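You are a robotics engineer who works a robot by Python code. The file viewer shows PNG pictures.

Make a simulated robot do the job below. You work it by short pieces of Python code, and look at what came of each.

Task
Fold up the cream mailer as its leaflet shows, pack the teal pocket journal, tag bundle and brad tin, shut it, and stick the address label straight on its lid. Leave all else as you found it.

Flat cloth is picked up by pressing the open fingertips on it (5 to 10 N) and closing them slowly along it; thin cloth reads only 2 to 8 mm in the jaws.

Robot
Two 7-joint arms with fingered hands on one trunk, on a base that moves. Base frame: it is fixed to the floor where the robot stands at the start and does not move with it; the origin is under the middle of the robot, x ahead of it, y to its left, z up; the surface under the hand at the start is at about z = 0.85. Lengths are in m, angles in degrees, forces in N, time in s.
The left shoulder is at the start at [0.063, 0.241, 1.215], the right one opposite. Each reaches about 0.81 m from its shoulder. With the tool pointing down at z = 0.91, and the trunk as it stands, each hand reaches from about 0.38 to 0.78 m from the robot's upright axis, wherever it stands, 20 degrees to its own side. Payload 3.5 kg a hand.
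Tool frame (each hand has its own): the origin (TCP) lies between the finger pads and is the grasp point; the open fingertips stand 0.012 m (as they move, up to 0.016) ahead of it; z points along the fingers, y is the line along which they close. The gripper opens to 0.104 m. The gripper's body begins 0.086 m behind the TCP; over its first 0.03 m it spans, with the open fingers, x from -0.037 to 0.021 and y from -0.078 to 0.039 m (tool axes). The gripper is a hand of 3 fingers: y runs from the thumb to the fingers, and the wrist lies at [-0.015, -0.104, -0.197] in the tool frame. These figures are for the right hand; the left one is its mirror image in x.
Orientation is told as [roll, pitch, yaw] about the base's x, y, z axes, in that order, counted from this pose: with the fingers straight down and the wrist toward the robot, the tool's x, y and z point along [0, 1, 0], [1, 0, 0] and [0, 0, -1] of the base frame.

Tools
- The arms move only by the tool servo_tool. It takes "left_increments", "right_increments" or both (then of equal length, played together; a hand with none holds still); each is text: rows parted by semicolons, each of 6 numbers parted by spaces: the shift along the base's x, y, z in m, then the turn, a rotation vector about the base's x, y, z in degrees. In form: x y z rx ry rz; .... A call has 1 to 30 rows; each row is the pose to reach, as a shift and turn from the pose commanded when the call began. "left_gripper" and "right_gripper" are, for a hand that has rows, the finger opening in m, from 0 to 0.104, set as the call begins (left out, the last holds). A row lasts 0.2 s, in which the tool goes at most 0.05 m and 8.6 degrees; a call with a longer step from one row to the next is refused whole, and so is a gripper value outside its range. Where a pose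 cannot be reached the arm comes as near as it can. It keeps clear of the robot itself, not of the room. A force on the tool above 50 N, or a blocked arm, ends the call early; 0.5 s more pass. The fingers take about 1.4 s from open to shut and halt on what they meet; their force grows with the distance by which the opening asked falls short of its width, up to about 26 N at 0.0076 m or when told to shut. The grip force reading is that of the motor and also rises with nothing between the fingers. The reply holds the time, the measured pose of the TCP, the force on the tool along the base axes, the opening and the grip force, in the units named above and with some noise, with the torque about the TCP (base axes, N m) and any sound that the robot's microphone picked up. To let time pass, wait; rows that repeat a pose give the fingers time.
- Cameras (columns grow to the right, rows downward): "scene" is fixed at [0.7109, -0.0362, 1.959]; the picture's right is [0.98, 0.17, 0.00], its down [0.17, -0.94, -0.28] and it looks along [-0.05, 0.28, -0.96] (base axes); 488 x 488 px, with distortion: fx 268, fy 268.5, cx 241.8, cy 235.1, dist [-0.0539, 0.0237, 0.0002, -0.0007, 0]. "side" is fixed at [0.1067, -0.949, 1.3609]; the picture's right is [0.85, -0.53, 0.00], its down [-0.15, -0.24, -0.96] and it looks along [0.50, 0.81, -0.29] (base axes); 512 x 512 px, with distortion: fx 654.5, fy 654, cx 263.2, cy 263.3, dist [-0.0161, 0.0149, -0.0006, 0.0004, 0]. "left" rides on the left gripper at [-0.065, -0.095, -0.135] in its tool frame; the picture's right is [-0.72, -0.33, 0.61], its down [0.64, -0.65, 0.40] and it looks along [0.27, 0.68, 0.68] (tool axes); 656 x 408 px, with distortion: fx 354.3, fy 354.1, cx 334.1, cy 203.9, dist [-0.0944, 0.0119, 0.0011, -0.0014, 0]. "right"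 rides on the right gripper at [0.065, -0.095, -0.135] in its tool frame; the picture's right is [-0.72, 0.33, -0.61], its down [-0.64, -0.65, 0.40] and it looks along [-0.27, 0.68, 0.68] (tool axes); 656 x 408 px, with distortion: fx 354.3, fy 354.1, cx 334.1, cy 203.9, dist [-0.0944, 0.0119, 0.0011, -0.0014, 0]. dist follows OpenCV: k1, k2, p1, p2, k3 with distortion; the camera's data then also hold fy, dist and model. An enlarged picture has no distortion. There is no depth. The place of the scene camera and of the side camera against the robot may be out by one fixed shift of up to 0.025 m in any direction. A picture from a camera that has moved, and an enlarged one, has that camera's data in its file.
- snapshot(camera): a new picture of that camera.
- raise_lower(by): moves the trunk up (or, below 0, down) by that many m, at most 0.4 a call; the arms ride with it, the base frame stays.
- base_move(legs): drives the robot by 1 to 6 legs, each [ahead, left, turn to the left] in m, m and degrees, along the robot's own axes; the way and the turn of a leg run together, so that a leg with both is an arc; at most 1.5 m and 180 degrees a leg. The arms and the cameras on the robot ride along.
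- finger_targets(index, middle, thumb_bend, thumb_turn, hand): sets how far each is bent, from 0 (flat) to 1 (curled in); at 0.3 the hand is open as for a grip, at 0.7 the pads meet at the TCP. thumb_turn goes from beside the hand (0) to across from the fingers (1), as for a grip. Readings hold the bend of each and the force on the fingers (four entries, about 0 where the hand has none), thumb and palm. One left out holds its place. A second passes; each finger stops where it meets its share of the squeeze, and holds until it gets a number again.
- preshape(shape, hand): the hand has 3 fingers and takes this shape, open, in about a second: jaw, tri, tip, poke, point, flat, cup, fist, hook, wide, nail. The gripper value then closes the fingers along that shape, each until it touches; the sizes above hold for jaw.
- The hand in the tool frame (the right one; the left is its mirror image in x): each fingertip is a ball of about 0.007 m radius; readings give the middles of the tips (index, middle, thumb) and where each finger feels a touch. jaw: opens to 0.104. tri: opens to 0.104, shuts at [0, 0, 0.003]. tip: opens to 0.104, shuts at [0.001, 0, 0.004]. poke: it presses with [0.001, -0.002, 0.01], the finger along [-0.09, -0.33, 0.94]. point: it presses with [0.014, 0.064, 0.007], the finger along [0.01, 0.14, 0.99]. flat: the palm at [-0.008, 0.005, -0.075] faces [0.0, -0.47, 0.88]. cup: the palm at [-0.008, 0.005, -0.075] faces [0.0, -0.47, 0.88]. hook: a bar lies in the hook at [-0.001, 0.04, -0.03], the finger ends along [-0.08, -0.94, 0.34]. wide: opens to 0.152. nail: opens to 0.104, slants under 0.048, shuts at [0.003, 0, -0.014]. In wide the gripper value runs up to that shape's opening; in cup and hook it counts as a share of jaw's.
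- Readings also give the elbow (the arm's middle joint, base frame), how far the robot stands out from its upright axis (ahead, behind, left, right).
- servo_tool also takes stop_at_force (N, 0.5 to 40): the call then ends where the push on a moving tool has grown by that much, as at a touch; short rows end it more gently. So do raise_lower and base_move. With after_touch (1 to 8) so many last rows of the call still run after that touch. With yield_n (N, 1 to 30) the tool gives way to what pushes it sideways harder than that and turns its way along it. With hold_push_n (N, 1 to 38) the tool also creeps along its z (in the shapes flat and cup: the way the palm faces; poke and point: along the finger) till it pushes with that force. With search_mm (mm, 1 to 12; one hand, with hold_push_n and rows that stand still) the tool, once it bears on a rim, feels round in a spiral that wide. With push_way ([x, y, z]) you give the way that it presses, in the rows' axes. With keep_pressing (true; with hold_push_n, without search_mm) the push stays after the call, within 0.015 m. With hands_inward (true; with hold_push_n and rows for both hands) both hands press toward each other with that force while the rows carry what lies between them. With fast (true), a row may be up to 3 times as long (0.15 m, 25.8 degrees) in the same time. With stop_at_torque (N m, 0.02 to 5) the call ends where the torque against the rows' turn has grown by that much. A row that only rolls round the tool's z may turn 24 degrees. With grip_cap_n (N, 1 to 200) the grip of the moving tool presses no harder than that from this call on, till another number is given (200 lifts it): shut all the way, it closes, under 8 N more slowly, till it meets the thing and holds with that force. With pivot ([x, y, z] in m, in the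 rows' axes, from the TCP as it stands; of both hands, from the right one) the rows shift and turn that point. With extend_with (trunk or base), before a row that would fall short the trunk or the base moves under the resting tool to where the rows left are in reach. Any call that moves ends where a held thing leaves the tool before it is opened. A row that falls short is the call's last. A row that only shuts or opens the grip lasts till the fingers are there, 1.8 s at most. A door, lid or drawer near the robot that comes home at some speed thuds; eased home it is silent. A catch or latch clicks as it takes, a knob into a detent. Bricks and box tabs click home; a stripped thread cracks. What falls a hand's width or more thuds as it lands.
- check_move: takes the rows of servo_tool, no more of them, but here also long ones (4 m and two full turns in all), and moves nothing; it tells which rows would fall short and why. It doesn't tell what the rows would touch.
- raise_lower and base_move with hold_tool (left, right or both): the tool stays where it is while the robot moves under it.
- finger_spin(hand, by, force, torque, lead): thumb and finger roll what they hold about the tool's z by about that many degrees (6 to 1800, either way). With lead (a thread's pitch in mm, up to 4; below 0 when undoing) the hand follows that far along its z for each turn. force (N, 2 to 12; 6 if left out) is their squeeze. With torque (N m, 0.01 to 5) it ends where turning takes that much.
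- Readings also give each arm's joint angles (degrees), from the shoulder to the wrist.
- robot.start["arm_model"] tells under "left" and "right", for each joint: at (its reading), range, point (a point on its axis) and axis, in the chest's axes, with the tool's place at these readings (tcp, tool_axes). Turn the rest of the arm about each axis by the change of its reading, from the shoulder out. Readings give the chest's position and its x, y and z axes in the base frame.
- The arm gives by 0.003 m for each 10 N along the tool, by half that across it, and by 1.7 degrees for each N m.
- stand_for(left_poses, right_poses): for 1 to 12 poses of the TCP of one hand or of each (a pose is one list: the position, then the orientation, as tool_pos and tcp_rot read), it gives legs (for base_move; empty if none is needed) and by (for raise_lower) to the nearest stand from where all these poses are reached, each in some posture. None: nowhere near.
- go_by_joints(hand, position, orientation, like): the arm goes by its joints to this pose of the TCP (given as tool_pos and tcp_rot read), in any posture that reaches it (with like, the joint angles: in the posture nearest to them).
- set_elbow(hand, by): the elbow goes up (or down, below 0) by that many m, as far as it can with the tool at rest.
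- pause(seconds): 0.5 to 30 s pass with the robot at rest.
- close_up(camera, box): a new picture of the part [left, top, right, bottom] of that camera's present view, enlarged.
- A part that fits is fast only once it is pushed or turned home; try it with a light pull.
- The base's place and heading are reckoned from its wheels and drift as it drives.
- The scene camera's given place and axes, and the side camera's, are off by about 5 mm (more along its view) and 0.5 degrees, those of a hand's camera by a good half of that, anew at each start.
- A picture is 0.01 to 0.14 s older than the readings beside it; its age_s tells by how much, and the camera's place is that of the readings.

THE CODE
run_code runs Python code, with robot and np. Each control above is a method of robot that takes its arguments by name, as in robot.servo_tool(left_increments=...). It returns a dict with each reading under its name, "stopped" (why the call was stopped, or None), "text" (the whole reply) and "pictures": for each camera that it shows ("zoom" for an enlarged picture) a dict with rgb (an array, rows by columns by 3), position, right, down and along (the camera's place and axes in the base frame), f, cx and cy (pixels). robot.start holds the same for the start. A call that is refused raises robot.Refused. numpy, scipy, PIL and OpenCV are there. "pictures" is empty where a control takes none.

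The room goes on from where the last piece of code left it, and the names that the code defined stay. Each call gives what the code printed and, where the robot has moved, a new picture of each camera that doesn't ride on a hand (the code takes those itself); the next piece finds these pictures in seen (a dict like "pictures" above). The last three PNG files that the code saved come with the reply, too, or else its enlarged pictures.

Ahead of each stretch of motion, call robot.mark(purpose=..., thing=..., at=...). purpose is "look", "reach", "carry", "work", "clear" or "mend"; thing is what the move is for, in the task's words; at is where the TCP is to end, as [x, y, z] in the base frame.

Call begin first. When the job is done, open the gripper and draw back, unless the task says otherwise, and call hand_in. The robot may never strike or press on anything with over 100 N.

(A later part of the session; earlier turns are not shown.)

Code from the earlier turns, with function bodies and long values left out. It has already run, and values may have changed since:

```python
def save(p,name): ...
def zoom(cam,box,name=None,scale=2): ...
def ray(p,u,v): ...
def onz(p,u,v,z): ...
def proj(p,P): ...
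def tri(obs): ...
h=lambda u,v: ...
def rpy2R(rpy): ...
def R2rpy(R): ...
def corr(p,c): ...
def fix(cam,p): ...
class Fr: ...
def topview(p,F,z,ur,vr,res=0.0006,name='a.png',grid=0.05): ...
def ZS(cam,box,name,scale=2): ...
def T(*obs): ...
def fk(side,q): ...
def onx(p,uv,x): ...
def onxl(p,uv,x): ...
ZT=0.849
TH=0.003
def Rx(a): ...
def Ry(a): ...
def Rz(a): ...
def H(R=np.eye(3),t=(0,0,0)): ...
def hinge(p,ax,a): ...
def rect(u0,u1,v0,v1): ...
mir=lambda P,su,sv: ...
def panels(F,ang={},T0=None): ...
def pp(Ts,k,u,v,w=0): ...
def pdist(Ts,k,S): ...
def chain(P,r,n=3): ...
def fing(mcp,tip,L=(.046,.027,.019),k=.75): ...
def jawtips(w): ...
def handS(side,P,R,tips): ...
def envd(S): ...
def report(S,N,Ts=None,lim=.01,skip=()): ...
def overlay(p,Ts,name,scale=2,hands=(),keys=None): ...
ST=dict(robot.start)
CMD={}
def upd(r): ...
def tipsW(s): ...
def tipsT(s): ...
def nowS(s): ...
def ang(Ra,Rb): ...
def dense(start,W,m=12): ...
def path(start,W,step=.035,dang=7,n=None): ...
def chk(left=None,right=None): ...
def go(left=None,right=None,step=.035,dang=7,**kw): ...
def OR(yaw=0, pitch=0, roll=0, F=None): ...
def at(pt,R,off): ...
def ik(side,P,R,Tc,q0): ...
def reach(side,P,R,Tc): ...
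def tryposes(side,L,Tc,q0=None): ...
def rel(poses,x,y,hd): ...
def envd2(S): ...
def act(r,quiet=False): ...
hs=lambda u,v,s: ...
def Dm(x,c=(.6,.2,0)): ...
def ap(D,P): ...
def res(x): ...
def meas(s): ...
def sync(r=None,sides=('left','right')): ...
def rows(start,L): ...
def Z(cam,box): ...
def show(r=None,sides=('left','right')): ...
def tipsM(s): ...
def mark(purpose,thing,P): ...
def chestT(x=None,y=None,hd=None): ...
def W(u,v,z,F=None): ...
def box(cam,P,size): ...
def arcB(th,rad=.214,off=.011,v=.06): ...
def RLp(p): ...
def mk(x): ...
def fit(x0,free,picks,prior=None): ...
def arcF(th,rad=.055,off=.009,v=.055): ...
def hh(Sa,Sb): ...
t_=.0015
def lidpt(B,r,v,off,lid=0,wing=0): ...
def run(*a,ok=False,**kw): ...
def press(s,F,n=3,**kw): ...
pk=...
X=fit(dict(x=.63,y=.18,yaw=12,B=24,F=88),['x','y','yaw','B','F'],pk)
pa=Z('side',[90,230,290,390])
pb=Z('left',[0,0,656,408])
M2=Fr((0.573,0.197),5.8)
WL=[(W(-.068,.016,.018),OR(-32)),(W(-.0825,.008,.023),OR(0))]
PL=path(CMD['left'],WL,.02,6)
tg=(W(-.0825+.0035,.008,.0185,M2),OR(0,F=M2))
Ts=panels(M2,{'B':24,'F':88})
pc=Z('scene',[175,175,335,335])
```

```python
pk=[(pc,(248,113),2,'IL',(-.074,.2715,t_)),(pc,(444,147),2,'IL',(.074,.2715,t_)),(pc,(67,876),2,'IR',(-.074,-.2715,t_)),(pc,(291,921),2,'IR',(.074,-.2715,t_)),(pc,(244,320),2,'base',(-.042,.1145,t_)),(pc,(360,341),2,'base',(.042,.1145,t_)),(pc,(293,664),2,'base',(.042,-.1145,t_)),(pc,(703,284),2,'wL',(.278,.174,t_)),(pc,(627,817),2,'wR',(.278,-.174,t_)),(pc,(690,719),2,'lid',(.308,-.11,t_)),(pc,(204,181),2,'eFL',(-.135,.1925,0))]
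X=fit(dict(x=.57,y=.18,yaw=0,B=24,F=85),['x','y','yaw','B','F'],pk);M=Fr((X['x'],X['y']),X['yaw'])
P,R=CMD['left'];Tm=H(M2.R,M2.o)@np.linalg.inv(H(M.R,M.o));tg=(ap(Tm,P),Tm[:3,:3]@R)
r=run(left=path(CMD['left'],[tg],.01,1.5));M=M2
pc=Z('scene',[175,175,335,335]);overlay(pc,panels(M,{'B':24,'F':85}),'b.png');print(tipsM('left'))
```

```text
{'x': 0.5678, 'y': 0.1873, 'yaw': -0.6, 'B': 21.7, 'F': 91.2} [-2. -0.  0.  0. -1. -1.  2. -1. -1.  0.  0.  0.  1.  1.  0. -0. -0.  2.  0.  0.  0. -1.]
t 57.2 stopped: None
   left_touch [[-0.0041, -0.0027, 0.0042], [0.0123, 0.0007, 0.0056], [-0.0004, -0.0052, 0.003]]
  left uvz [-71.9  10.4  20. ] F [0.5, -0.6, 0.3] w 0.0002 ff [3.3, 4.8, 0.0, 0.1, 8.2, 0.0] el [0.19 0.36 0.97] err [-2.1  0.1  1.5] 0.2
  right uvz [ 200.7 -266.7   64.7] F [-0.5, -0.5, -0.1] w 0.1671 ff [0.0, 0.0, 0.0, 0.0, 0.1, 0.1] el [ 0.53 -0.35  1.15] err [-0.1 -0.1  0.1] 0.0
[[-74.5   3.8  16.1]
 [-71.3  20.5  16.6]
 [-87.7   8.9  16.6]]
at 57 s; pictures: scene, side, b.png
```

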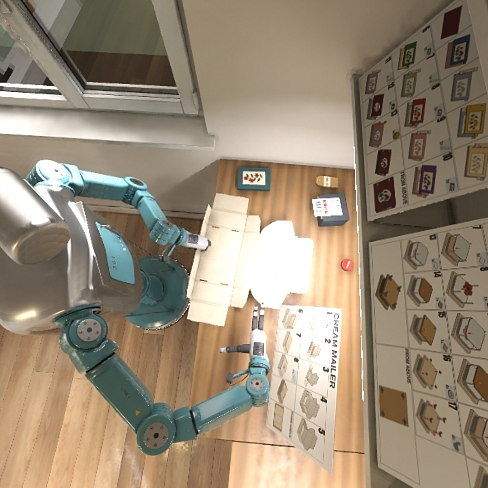

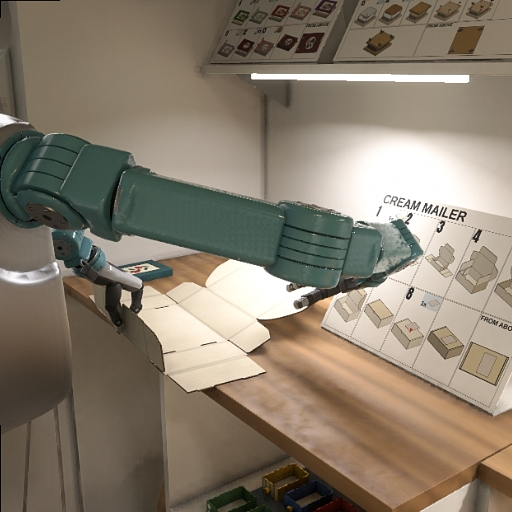

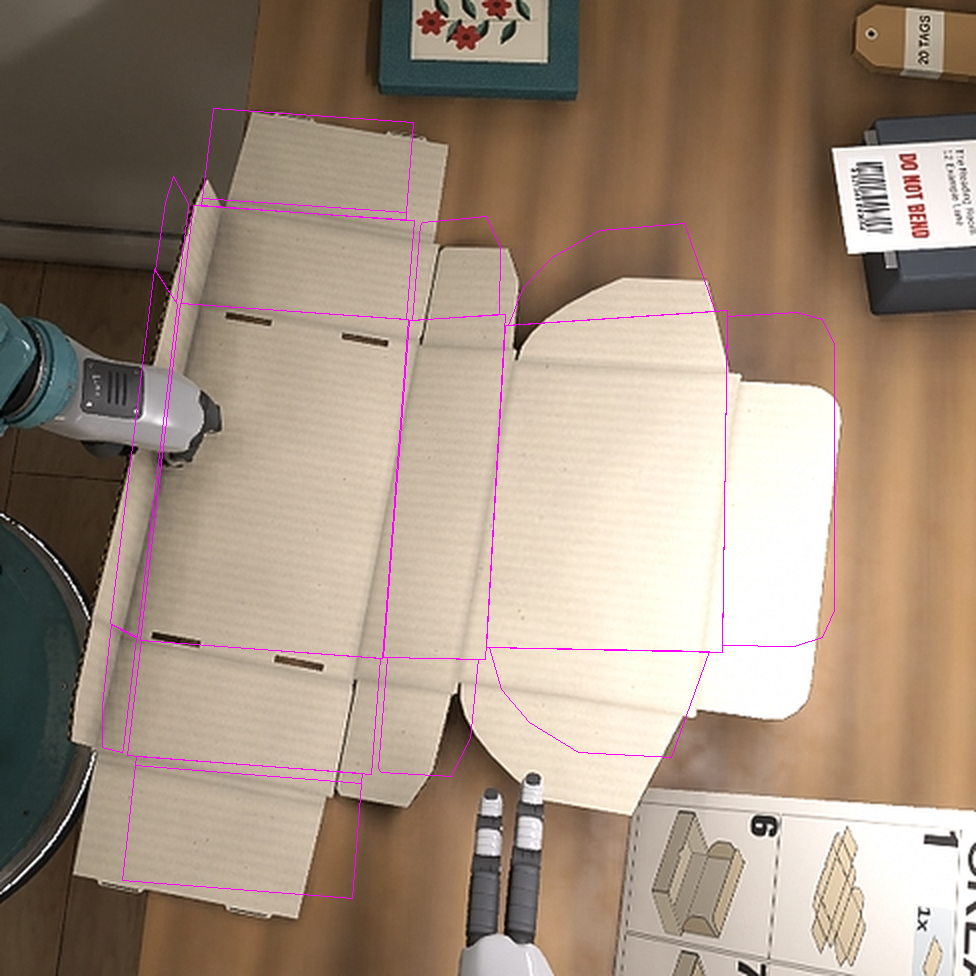

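```python
pk=[(pc,(253,112),2,'IL',(-.074,.2715,t_)),(pc,(448,145),2,'IL',(.074,.2715,t_)),(pc,(74,874),2,'IR',(-.074,-.2715,t_)),(pc,(298,918),2,'IR',(.074,-.2715,t_)),(pc,(248,319),2,'base',(-.042,.1145,t_)),(pc,(365,339),2,'base',(.042,.1145,t_)),(pc,(299,662),2,'base',(.042,-.1145,t_)),(pc,(707,281),2,'wL',(.278,.174,t_)),(pc,(633,814),2,'wR',(.278,-.174,t_)),(pc,(696,716),2,'lid',(.308,-.11,t_)),(pc,(207,180),2,'eFL',(-.135,.1925,0))]
X=fit(X,['x','y','yaw','B','F'],pk);M=Fr((X['x'],X['y']),X['yaw']);sync()
Ts=panels(M,{'B':22,'F':89})
Lh=(W(-.056,0.0,.019),OR(0))
print(report(*handS('left',*Lh,jawtips(.104)),Ts,.02),tipsM('left'),tipsM('right'))
mark('work','cream mailer',Lh[0])
r=run(left=[CMD['left']],lg=.104,grip_cap_n=200,quiet=True)
r=run(left=path(CMD['left'],[Lh],.01),quiet=True)
r=press('left',16,4);print(tipsM('left'))
FL2=tipsT('right');iR=FL2[0].copy()
seq=[(22,0,.125,-.20,.014,88,14),(22,0,.125,-.118,.016,90,17),(35,6,.125,-.114,.008,93,16),(50,10,.125,-.11,.008,95,14),(70,10,.125,-.11,.008,96,10),(90,10,.125,-.11,.008,94,8),(103,10,.125,-.11,.008,92,6),(113,10,.125,-.11,.008,90,6)]
q=np.array(ST['right_joint angles'])
for B,l,r_,v,off,yw,pt in seq:
    P,R=at(lidpt(B,r_,v,off,l),OR(yw,pt),iR);Ts=panels(M,{'B':B,'lid':l,'F':88})
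    q,e,el=ik('right',P,R,chestT(),q)
    print(B,report(*handS('right',P,R,FL2),Ts,.025),'| L',report(*nowS('left'),Ts,.03,skip=('table','base')),reach('right',P,R,chestT())[0],hh(nowS('left'),handS('right',P,R,FL2)))
pc=Z('scene',[175,175,335,335]);overlay(pc,panels(M,{'B':22,'F':89}),'b.png')
```

```text
{'x': 0.5711, 'y': 0.1891, 'yaw': -0.5, 'B': 22.0, 'F': 90.1} [-3. -1.  0.  0. -1. -0.  1. -0. -0. -0. -0.  0.  1.  1.  1. -1.  0.  1. -0.  0.  0. -2.]
{'table': ('index', 8), 'base': ('index', 5), 'F': ('thumb', 7)} [[-72.6   3.5  16.1]
 [-71.3  20.5  16.6]
 [-86.3   7.2  16.6]] [[ 179.5 -180.3  108.3]
 [ 202.8 -167.6  108.3]
 [  94.  -337.9  142.3]]
t 64.8 stopped: None
   left_mean force [-2.66, 0.4, 9.81]
   left_still pressing with 16
   left_touch [None, [0.009, 0.0611, 0.0113], [-0.0089, -0.027, -0.0623]]
   right_mean force [0.1, -0.19, 0.09]
  left uvz [-54.8  -0.3  11.1] F [-4.3, 1.6, 13.4] w 0.0955 ff [0.1, 12.7, 0.0, 0.1, 1.4, 0.0] el [0.2  0.37 0.98] err [0. 0. 0.] 0.0
  right uvz [ 196.1 -269.5   64.8] F [0.5, -0.6, 1.0] w 0.1675 ff [0.0, 0.0, 0.0, 0.1, 0.1, 0.0] el [ 0.53 -0.35  1.15] err [-0.7 -0.5  0.1] 0.1
[[   1.2   -6.1    9.1]
 [   3.2   10.     9.8]
 [-114.1   -1.1    7.9]]
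22 {'wR': ('middle', 21)} | L {'F': ('thumb', 4)} 0.53 (265, 'index', 'index')
22 {'lid': ('index', 11), 'wR': ('index', -6)} | L {'F': ('thumb', 4)} 0.536 (217, 'index', 'index')
35 {'lid': ('index', 2), 'wR': ('index', -9)} | L {'F': ('thumb', 4)} 0.515 (205, 'index', 'index')
50 {'lid': ('index', 1), 'wR': ('index', -6)} | L {'F': ('thumb', 4)} 0.489 (188, 'index', 'index')
70 {'lid': ('index', 1), 'wR': ('index', 1)} | L {'F': ('thumb', 4)} 0.445 (165, 'index', 'index')
90 {'lid': ('index', 1), 'wR': ('index', 1)} | L {'F': ('thumb', 4)} 0.392 (139, 'palm', 'index')
103 {'lid': ('index', 1), 'wR': ('index', 1)} | L {'F': ('thumb', 4)} 0.355 (119, 'palm', 'index')
113 {'lid': ('index', 1), 'wR': ('index', 1)} | L {'F': ('thumb', 4)} 0.329 (106, 'palm', 'index')
at 65 s; pictures: scene, side, b.png
```

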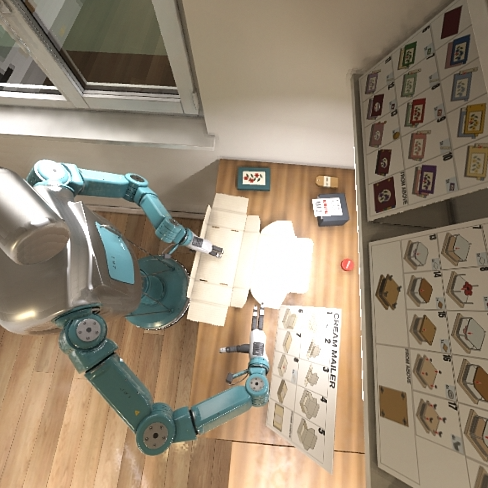

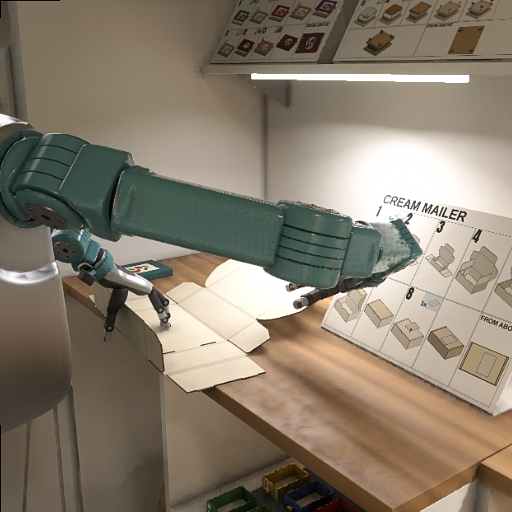

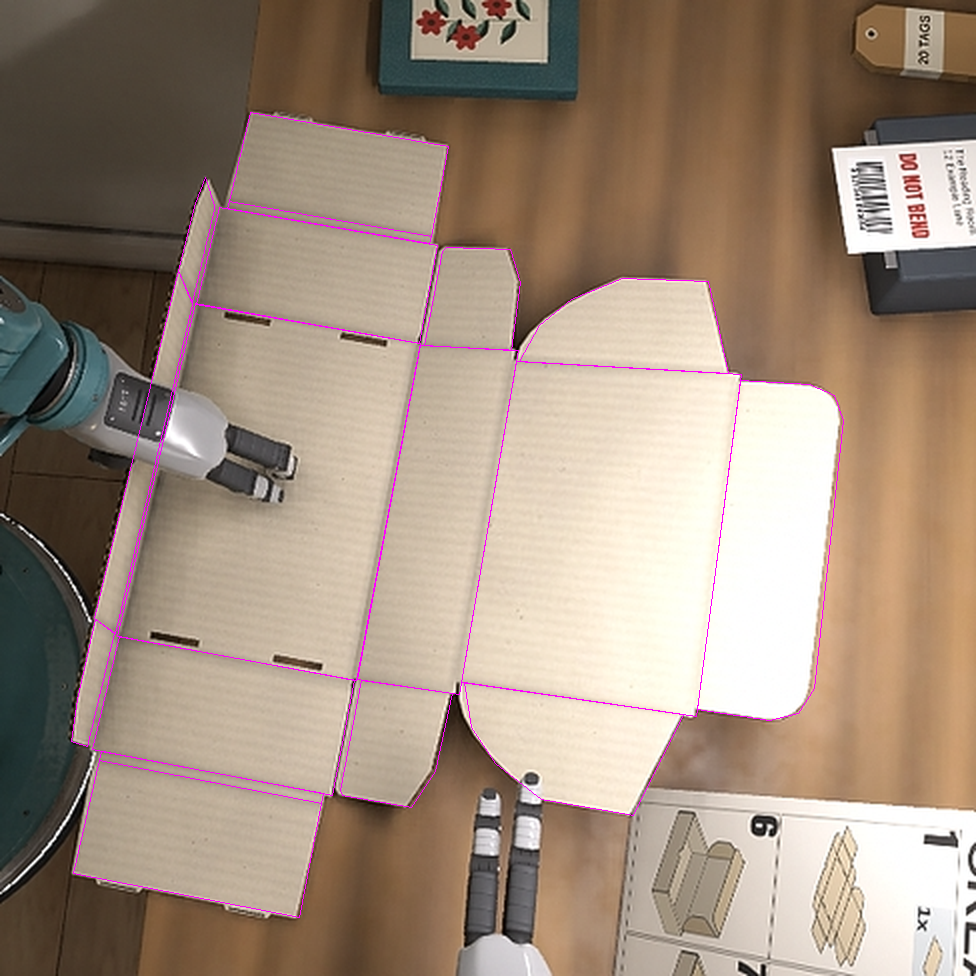

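```python
r=press('left',20,2,quiet=True)
def RB(B,l,r_,v,off,yw,pt): return at(lidpt(B,r_,v,off,l),OR(yw,pt),iR)
W1=[RB(24,0,.125,-.205,-.02,90,14),RB(22,0,.125,-.197,.02,90,16),RB(22,0,.125,-.12,.022,91,18)]
P1=path(CMD['right'],W1,.022)
Ts=panels(M,{'B':22,'F':88})
for a in P1: print(report(*handS('right',*a,FL2),Ts,.015),end='')
W2=[RB(*a) for a in [(28,4,.125,-.116,.009,93,17),(38,8,.125,-.114,.008,94,16),(50,10,.125,-.11,.008,95,14),(70,10,.125,-.11,.008,96,10)]]
P2=path(P1[-1],W2,.014)
print(chk(right=P1+P2))
mark('reach','cream mailer',P1[-1][0]);r=run(right=P1)
mark('work','cream mailer',P2[-1][0]);r=run(right=P2);print(tipsM('right'))
Ts=panels(M,{'B':70,'lid':10,'F':89})
pc=Z('scene',[175,175,335,335]);overlay(pc,Ts,'b.png')
pa=Z('side',[80,150,350,410]);overlay(pa,Ts,'a.png')
```

```text
{}{}{'wR': ('middle', 13)}{'wR': ('middle', 14)}{}{}{'wR': ('index', 11)}{'wR': ('index', 5)}{'wR': ('index', 0)}every row is in reach
right fingertips at the last pose, as now bent (base frame): [[0.693, 0.066, 0.972], [0.715, 0.08, 0.971], [0.61, -0.091, 1.012]]
t 70.1 stopped: None
   left_still pressing with 20
   left_touch [None, [0.0087, 0.0621, 0.0107], [-0.0091, -0.0254, -0.0653]]
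   right_touch [[0.0145, 0.0615, -0.0676], None, None]
  left uvz [-54.   -0.2  10. ] F [-5.5, 0.8, 19.5] w 0.0957 ff [0.1, 19.5, 0.1, 0.0, 0.7, 0.0] el [0.2  0.37 0.97] err [1.  0.5 4.8] 0.5
  right uvz [ 217.6 -205.3  -23.5] F [0.2, 0.4, -0.2] w 0.1674 ff [0.5, 0.0, 0.0, 0.0, 0.1, 0.0] el [ 0.56 -0.28  1.09] err [-2.3 -1.1  2.5] 0.3
t 72.7 stopped: None
   left_still pressing with 20
   left_touch [None, [0.0089, 0.0616, 0.0106], [-0.0091, -0.0238, -0.0654]]
   right_touch [[0.0163, 0.1022, -0.0338], None, None]
  left uvz [-53.8  -0.    9.9] F [-5.7, 0.3, 19.8] w 0.097 ff [0.1, 19.7, 0.1, 0.0, 0.8, 0.0] el [0.2  0.37 0.97] err [1.2 0.7 4.7] 0.6
  right uvz [ 145.9 -200.3   81.2] F [1.1, -0.5, -1.5] w 0.17 ff [1.9, 0.1, 0.1, 0.0, 0.0, 0.0] el [ 0.54 -0.35  1.16] err [-1.5 -1.1  0.7] 0.2
[[ 126.5 -106.6  129.9]
 [ 147.1  -97.2  120.9]
 [  45.7 -270.8  160.8]]
at 74 s; pictures: scene, side, b.png, a.png
```

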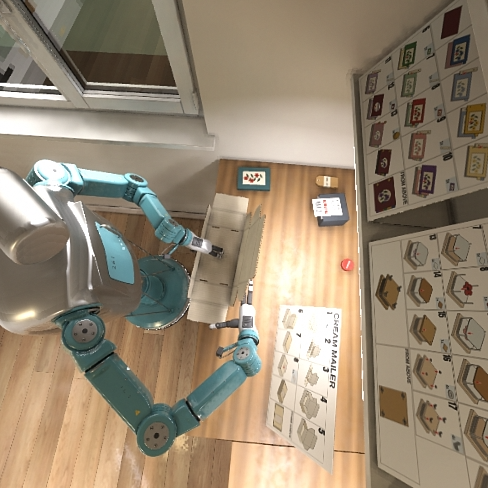

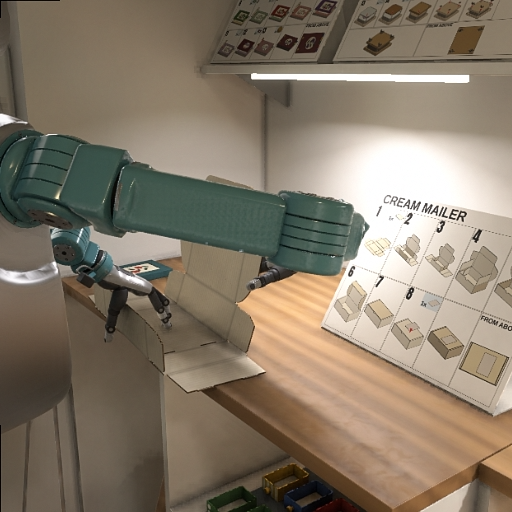

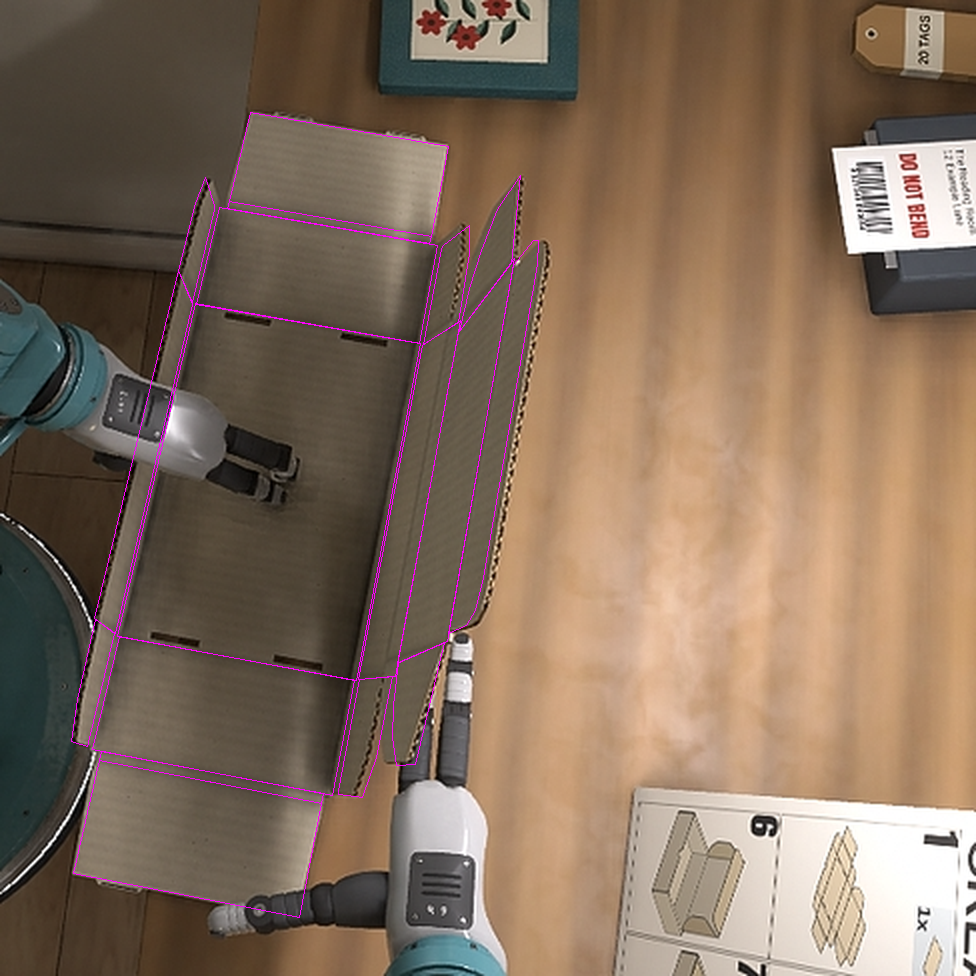

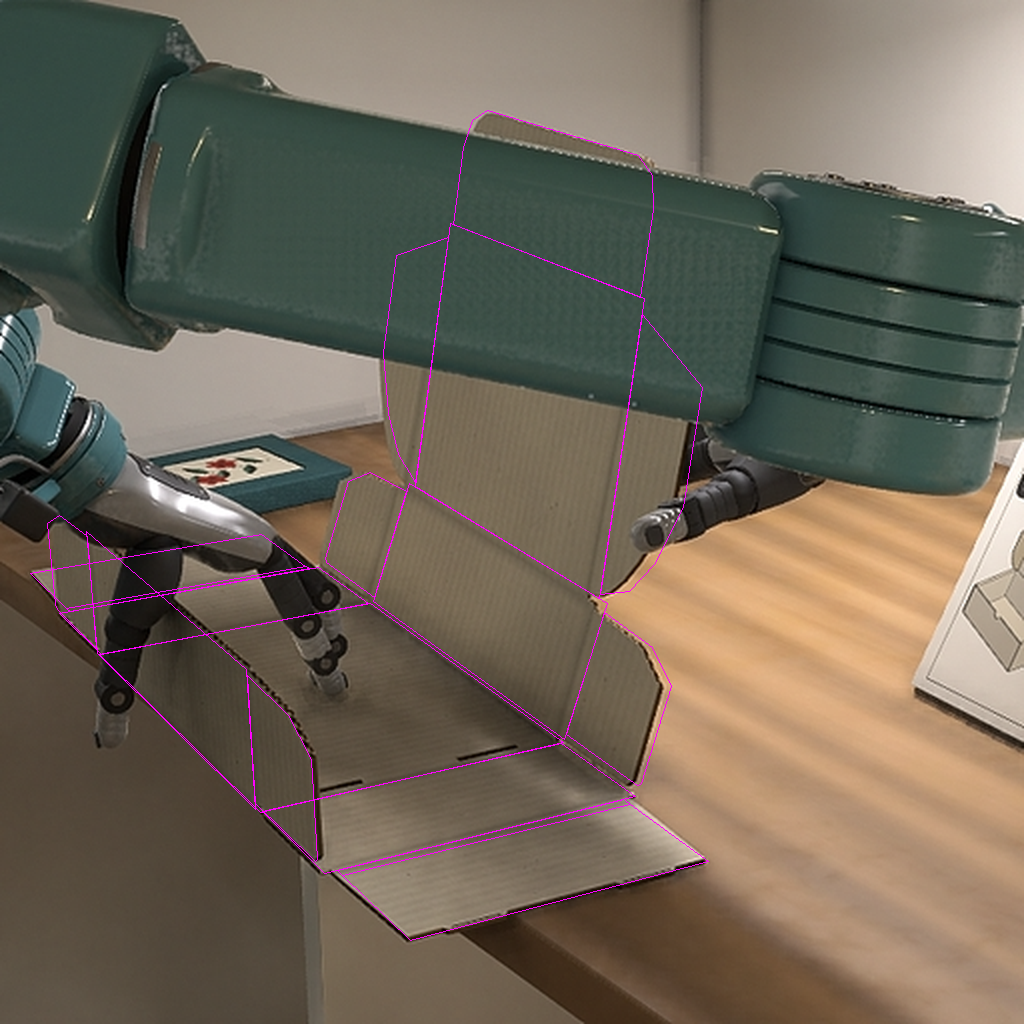

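```python
for B in(110,115,120,125,130,135): print(B,report(*nowS('left'),panels(M,{'B':B,'lid':5,'F':89}),.06,skip=('table','base','F','eFL','eFR','SL','SR')))
Lh2=(W(.005,.238,.014),OR(-12))
for B in(100,110,120,130,137): print(B,report(*handS('left',*Lh2,jawtips(.095)),panels(M,{'B':B,'lid':5,'F':89}),.04,skip=('table','base','SL','DL','IL')))
print(reach('left',*Lh2,chestT()),ik('left',*Lh2,chestT(),ST['left_joint angles']))
print(M.l([[.482+(.635-y)*.094,y,0] for y in (.43,.2,0)]), M.l([[.59,.493,0],[.734,.514,0]]))
```

```text
110 {'B': ('middle', 46), 'lid': ('middle', 46)}
115 {'B': ('middle', 40), 'lid': ('middle', 38)}
120 {'B': ('middle', 33), 'lid': ('middle', 31), 'tuck': ('wrist', 42)}
125 {'B': ('middle', 27), 'lid': ('palm', 20), 'tuck': ('wrist', 16)}
130 {'B': ('middle', 22), 'lid': ('palm', 7), 'tuck': ('wrist', -8)}
135 {'B': ('middle', 17), 'lid': ('palm', -7), 'tuck': ('wrist', -30)}
100 {'eBL': ('index', 25)}
110 {'eBL': ('index', 21)}
120 {'eBL': ('index', 19)}
130 {'eBL': ('index', 19), 'wL': ('cam', 36)}
137 {'eBL': ('index', 19), 'wL': ('cam', 28)}
(0.503, array([0.48 , 0.464, 1.06 ])) (array([ 59.8431,  22.6724, -55.0581,  72.1483,  58.1989, -58.3687,  -9.8519]), np.float64(3.6662357829923674e-06), array([0.1995, 0.4614, 1.0538]))
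[[-0.0718  0.2403  0.    ]
 [-0.0483  0.0105  0.    ]
 [-0.0278 -0.1893  0.    ]] [[0.0164 0.3041 0.    ]
 [0.1602 0.3263 0.    ]]
at 74 s; pictures: none, as the robot has not moved
```

```python
W2=[RB(*a) for a in [(88,4,.118,-.105,.008,96,9),(102,4,.11,-.10,.008,95,8),(115,4,.105,-.10,.008,93,7),(125,3,.10,-.10,.008,90,7)]]
P2=path(CMD['right'],W2,.014);print(chk(right=P2))
mark('work','cream mailer',P2[-1][0]);r=run(right=P2);print(tipsM('right'))
Ts=panels(M,{'B':125,'lid':3,'F':89})
pa=Z('side',[30,170,300,410]);overlay(pa,Ts,'a.png')
pc=Z('scene',[165,185,305,325]);overlay(pc,Ts,'b.png')
```

```text
every row is in reach
right fingertips at the last pose, as now bent (base frame): [[0.592, 0.081, 0.947], [0.622, 0.09, 0.941], [0.5, -0.067, 0.99]]
t 77.7 stopped: None
   left_still pressing with 20
   left_touch [None, [0.0092, 0.0621, 0.0117], [-0.009, -0.0245, -0.0651]]
   right_touch [[0.0212, 0.0989, -0.0258], None, None]
  left uvz [-53.5   0.1   9.8] F [-3.6, 0.3, 20.3] w 0.0949 ff [0.1, 19.3, 0.1, 0.0, 0.6, 0.1] el [0.2  0.37 0.97] err [1.5 0.8 4.6] 0.6
  right uvz [  44.8 -192.5   56.4] F [1.5, 0.3, 0.5] w 0.1663 ff [2.0, 0.0, 0.0, 0.1, 0.0, 0.0] el [ 0.51 -0.39  1.18] err [1.5 0.4 1.1] 0.5
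[[  29.6  -98.    97.3]
 [  57.5  -88.5   91.4]
 [ -62.3 -247.8  139. ]]
at 79 s; pictures: scene, side, a.png, b.png
```

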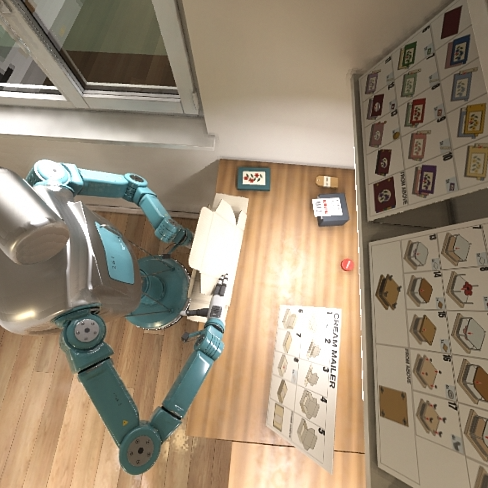

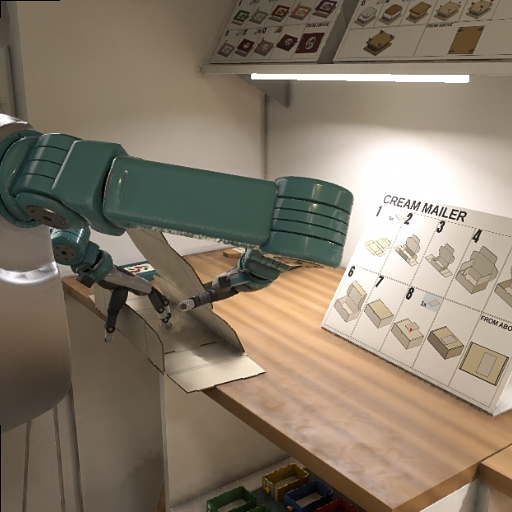

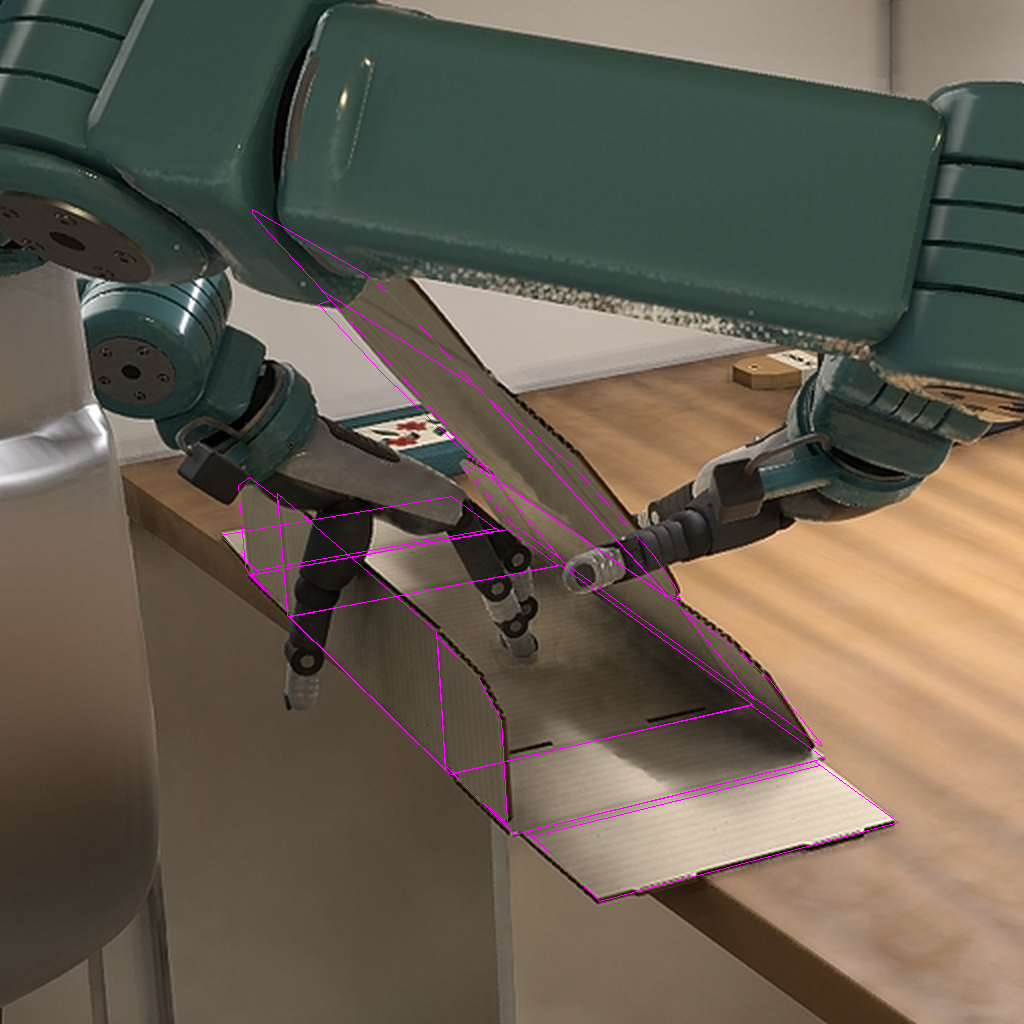

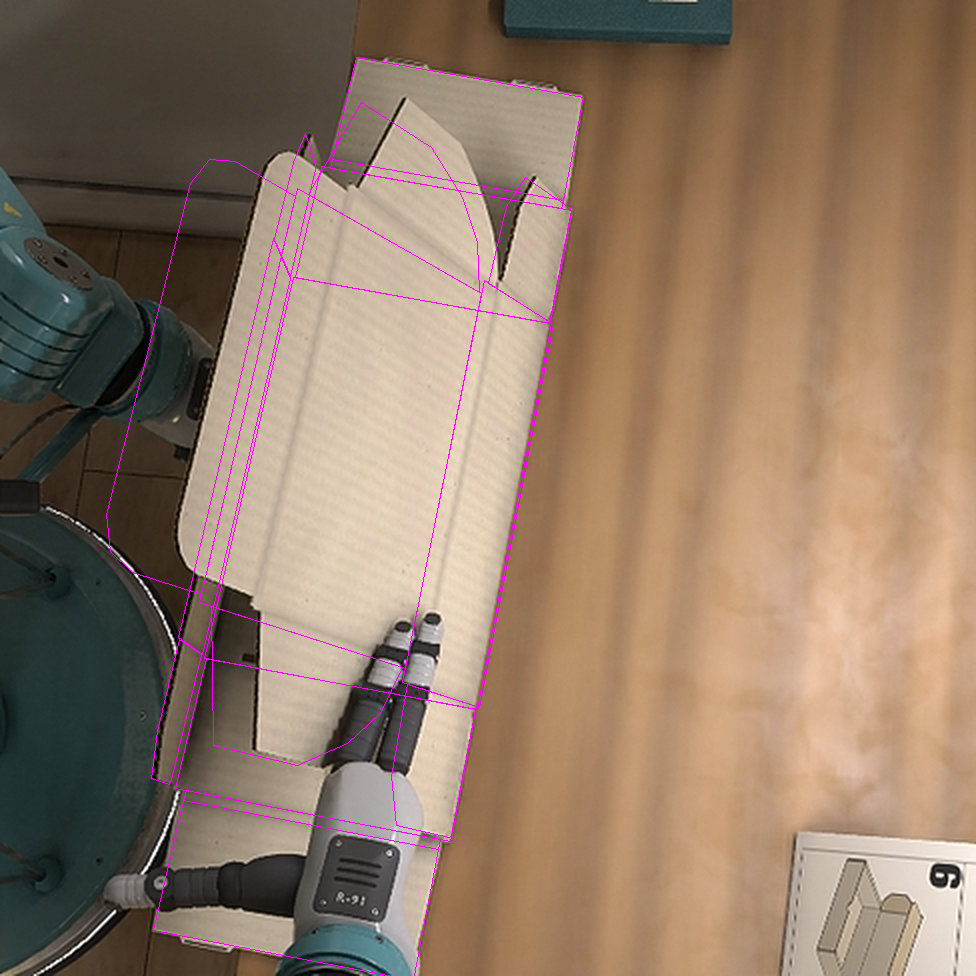

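```python
o_=-.0015
pk=[(pc,(252,607),2,'lid',(.308,-.11,o_)),(pc,(353,185),2,'lid',(.308,.11,o_)),(pc,(406,98),2,'wL',(.278,.174,o_)),(pc,(500,282),2,'B',(.154,.118,o_)),(pc,(535,178),2,'eBL',(.135,.1925,o_)),(pc,(256,750),2,'wR',(.278,-.174,o_))]
X=fit(dict(x=M.o[0],y=M.o[1],yaw=M.yaw,B=118,lid=2,F=89),['B','lid','wR'],pk)
```

```text
{'B': 118.2, 'lid': 0.5, 'wR': 2.6} [ 2.  1. -3.  0.  0.  0. -1. -1.  2. -1. -0.  2.]
at 79 s; pictures: none, as the robot has not moved
```

```python
P,R=CMD['right']
def about(P,ang_,p=(.081,0,ZT+TH),ax=(0,-1,0)):
    return M.w(ap(hinge(p,ax,ang_),M.l(P)))
tip=tipsW('right')[0]
W2=[(P+about(tip,a)-tip,R) for a in(6.5,13)]
r=run(right=path(CMD['right'],W2,.008));print(tipsM('right'))
pc=Z('scene',[165,185,305,325]);overlay(pc,panels(M,{'B':131,'lid':.5,'F':89}),'b.png')
print(report(*nowS('left'),panels(M,{'B':131,'lid':.5,'F':89}),.03,skip=('table','base','F')))
```

```text
t 81.9 stopped: None
   left_still pressing with 20
   left_touch [None, [0.0092, 0.0625, 0.0117], None]
   right_touch [[0.011, 0.1014, -0.0283], None, None]
  left uvz [-53.6  -0.2  10. ] F [-3.5, 0.7, 19.7] w 0.0953 ff [0.1, 19.5, 0.1, 0.0, 0.3, 0.0] el [0.2  0.37 0.97] err [1.4 0.5 4.8] 0.6
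  right uvz [  23.2 -193.1   40.9] F [0.7, -1.1, 1.2] w 0.1723 ff [1.5, 0.0, 0.1, 0.0, 0.0, 0.0] el [ 0.51 -0.39  1.18] err [-0.2 -0.2 -0.4] 0.6
[[  17.   -95.7   86.2]
 [  34.7  -89.4   74.5]
 [ -84.1 -248.8  122.9]]
{'B': ('middle', 20), 'lid': ('palm', 10), 'tuck': ('wrist', 3)}
at 82 s; pictures: scene, side, b.png
```

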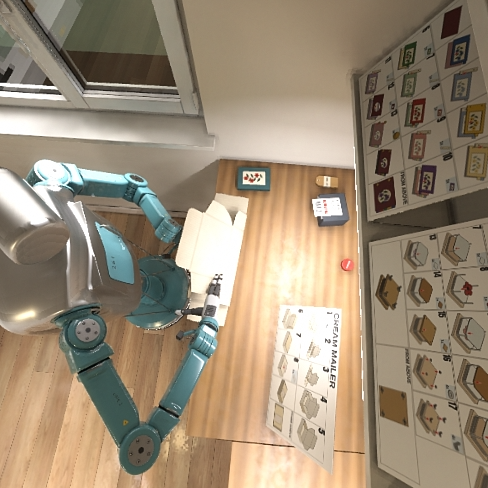

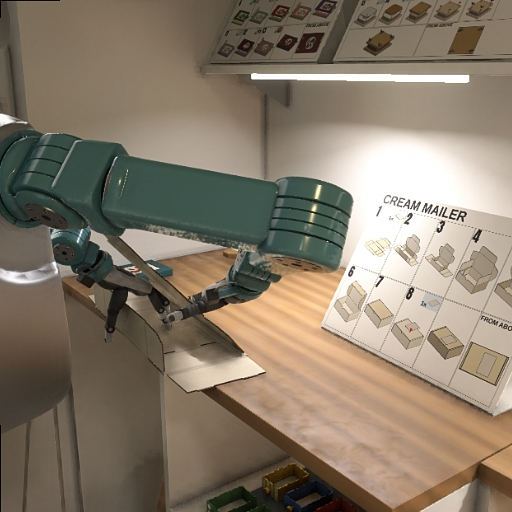

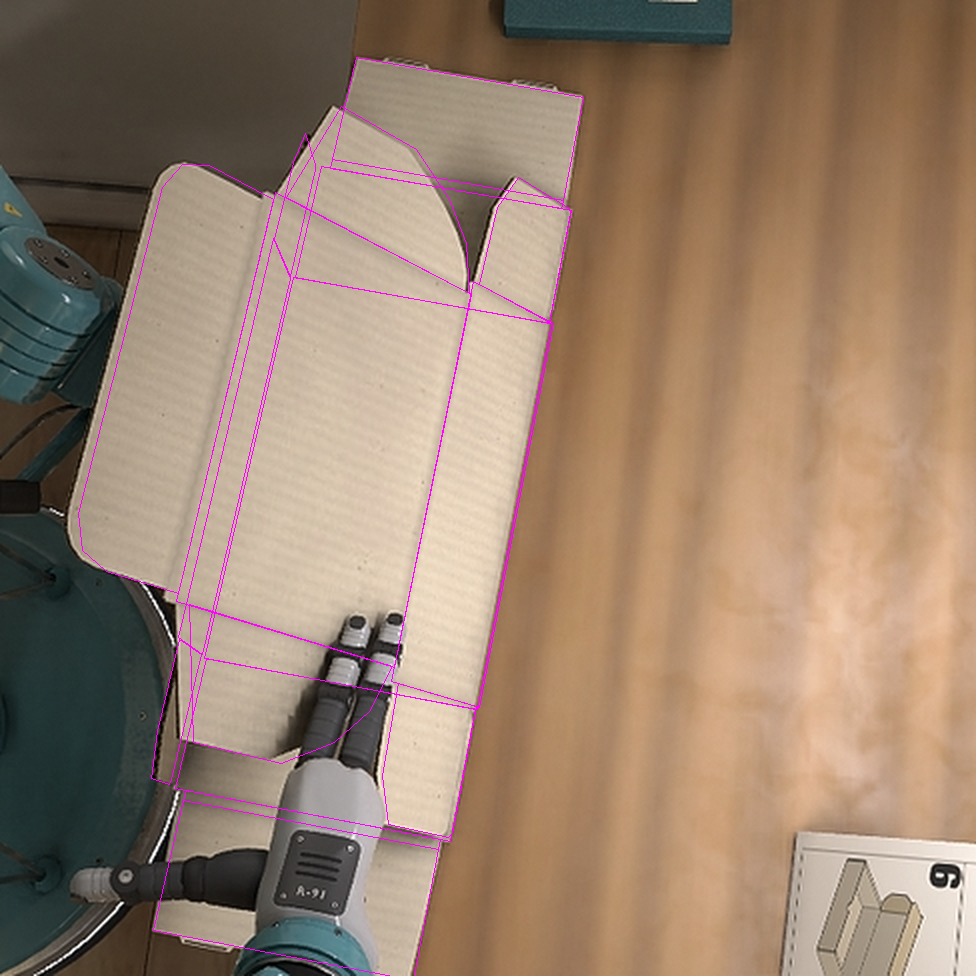

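```python
W2=[RB(*a) for a in [(115,0,.10,-.10,.008,91,7),(95,0,.10,-.105,.009,93,7),(80,0,.095,-.12,.012,93,7)]]+[at(W(.112,-.16,.05),OR(90,6),iR),at(W(.105,-.172,.03),OR(88,5),iR)]
P2=path(CMD['right'],W2,.02);print(chk(right=P2))
mark('reach','cream mailer',P2[-1][0]);r=run(right=P2);print(tipsM('right'))
Ts=panels(M,{'B':86,'lid':0,'F':89})
pa=Z('side',[80,170,320,410]);overlay(pa,Ts,'a.png')
pc=Z('scene',[175,185,315,325]);overlay(pc,Ts,'b.png')
```

```text
every row is in reach
right fingertips at the last pose, as now bent (base frame): [[0.664, 0.009, 0.89], [0.694, 0.013, 0.878], [0.567, -0.137, 0.934]]
t 86.8 stopped: None
   left_still pressing with 20
   left_touch [None, [0.0092, 0.0622, 0.0115], None]
  left uvz [-53.5  -0.2   9.9] F [-3.4, 0.2, 19.8] w 0.0938 ff [0.0, 19.7, 0.1, 0.0, 0.2, 0.0] el [0.2  0.37 0.97] err [1.5 0.5 4.7] 0.6
  right uvz [ 113.4 -269.3    0.6] F [0.3, -1.0, 0.0] w 0.1676 ff [0.1, 0.0, 0.0, 0.1, 0.0, 0.0] el [ 0.51 -0.38  1.17] err [-0.5 -2.8  2.9] 0.3
[[ 103.6 -176.3   33.8]
 [ 127.  -165.2   28.9]
 [   4.6 -318.8   85.1]]
at 87 s; pictures: scene, side, a.png, b.png
```

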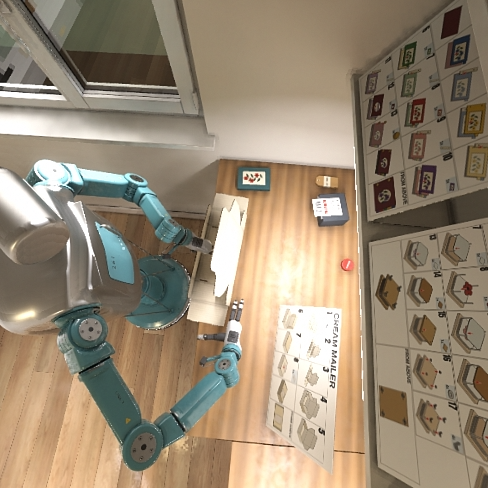

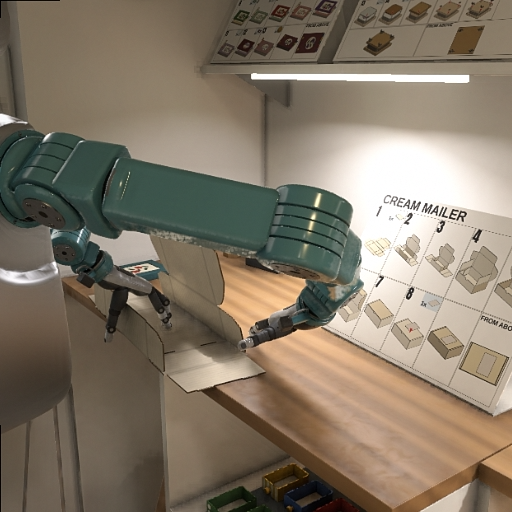

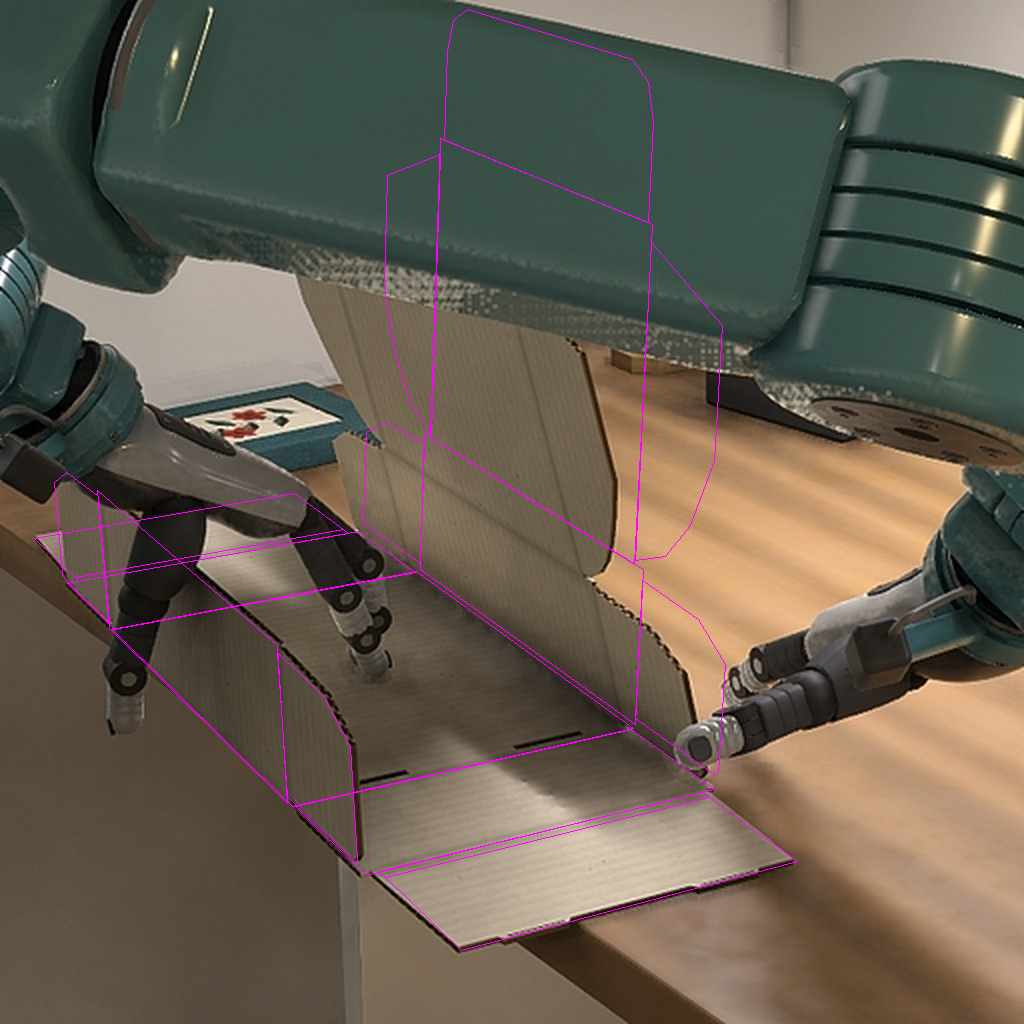

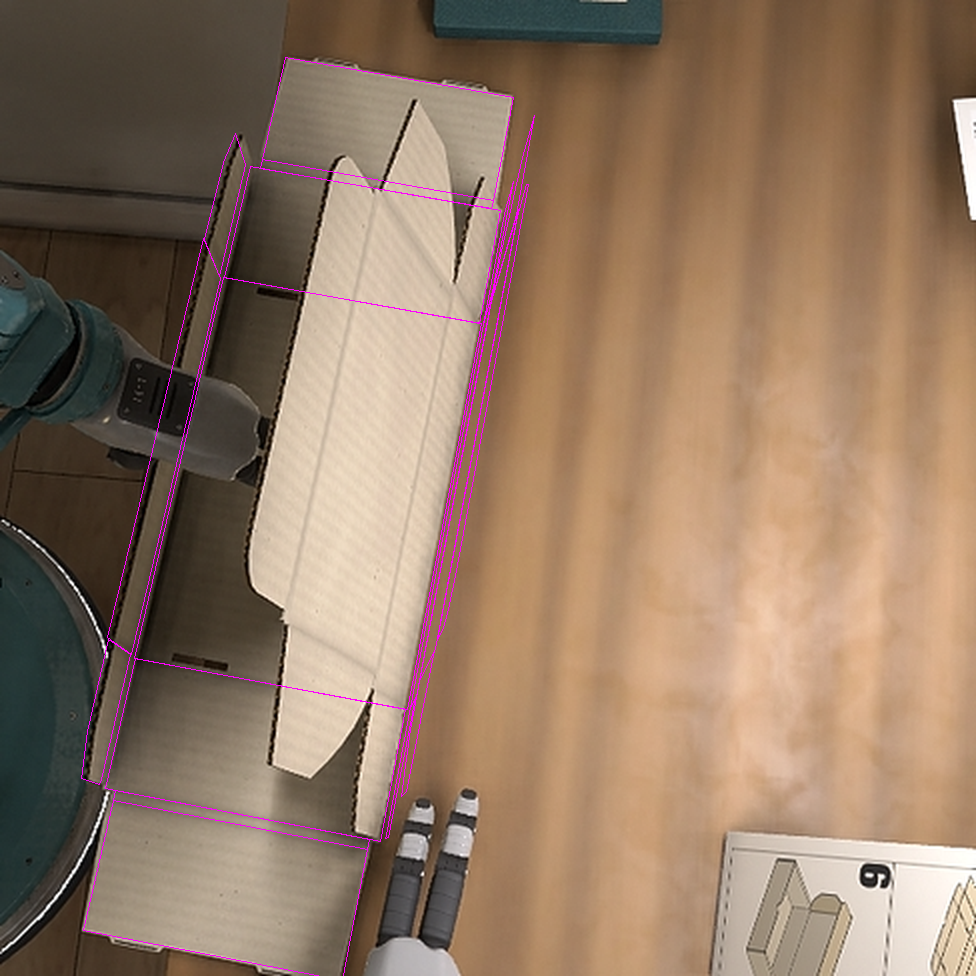

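```python
pk=[(pc,(283,622),2,'lid',(.308,-.11,o_)),(pc,(377,190),2,'lid',(.308,.11,o_)),(pc,(416,100),2,'wL',(.278,.174,o_)),(pc,(483,178),2,'eBL',(.135,.1925,o_)),(pc,(272,765),2,'wR',(.278,-.174,o_))]
X=fit(dict(x=M.o[0],y=M.o[1],yaw=M.yaw,B=104,lid=0,F=89),['B','lid','wR'],pk)
FL2=tipsT('right');mR=FL2[1].copy();iR=FL2[0].copy()
def RBi(B,r_,v,off,yw=68,pt=7): return at(pp(panels(M,{'B':B}),'lid',.081+r_,v,TH/2+off),OR(yw,pt),mR)
W2=[at(W(.11,-.215,.045),OR(84,6),mR),at(W(.055,-.222,.085),OR(76,7),mR),RBi(104,.115,-.17,.024),RBi(104,.115,-.10,.014)]
P2=path(CMD['right'],W2,.025);Ts=mk(X)
for a in P2: print(report(*handS('right',*a,FL2),Ts,.015),end='')
print(hh(nowS('left'),handS('right',*P2[-1],FL2)),chk(right=P2))
mark('mend','cream mailer',RBi(72,.115,-.10,.008)[0]);r=run(right=P2,quiet=True)
def Best():
    t=M.l(tipsW('right')[1])-[.081,0,ZT+TH];return round(float(np.degrees(np.arctan2(t[2],t[0])-np.arcsin(.0075/np.hypot(t[0],t[2])))),1)
for B in(88,76):
    r=go(right=[RBi(B,.115,-.10,.008)],step=.012,quiet=True);print(B,Best(),ST['right_finger forces'],ST['right_wrist_force'],tipsM('right')[1])
```

```text
{'B': 107.0, 'lid': -3.3, 'wR': 1.9} [ 1. -0. -1. -1. -0. -1.  0. -1. -0.  1.]
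{}{}{}{}{}{}{}{}{'wR': ('middle', 14)}{'wR': ('middle', 12)}{'lid': ('middle', 15), 'wR': ('middle', 10)}{'lid': ('middle', 4), 'wR': ('middle', 5)}(89, 'palm', 'index') right hand would fall short: row 9, 10, 11 (row 9: joint 4 at its end (1 is at the shoulder); short by 0.005 m and 1.0 degrees; another posture of the arm reaches the last pose; with extend_with the robot looks for a place from which the rows are in reach)
right fingertips at the last pose, as now bent (base frame): [[0.582, 0.077, 0.968], [0.608, 0.078, 0.963], [0.436, -0.021, 1.014]]
88 92.7 [0.0, 0.0, 0.0, 0.0, 0.0, 0.0] [-0.7, 0.1, -0.3] [  68.3 -171.1  114.1]
76 80.9 [0.1, 0.0, 0.0, 0.0, 0.0, 0.1] [-0.4, -0.1, 0.3] [  91.1 -171.2  112.9]
at 92 s; pictures: scene, side
```

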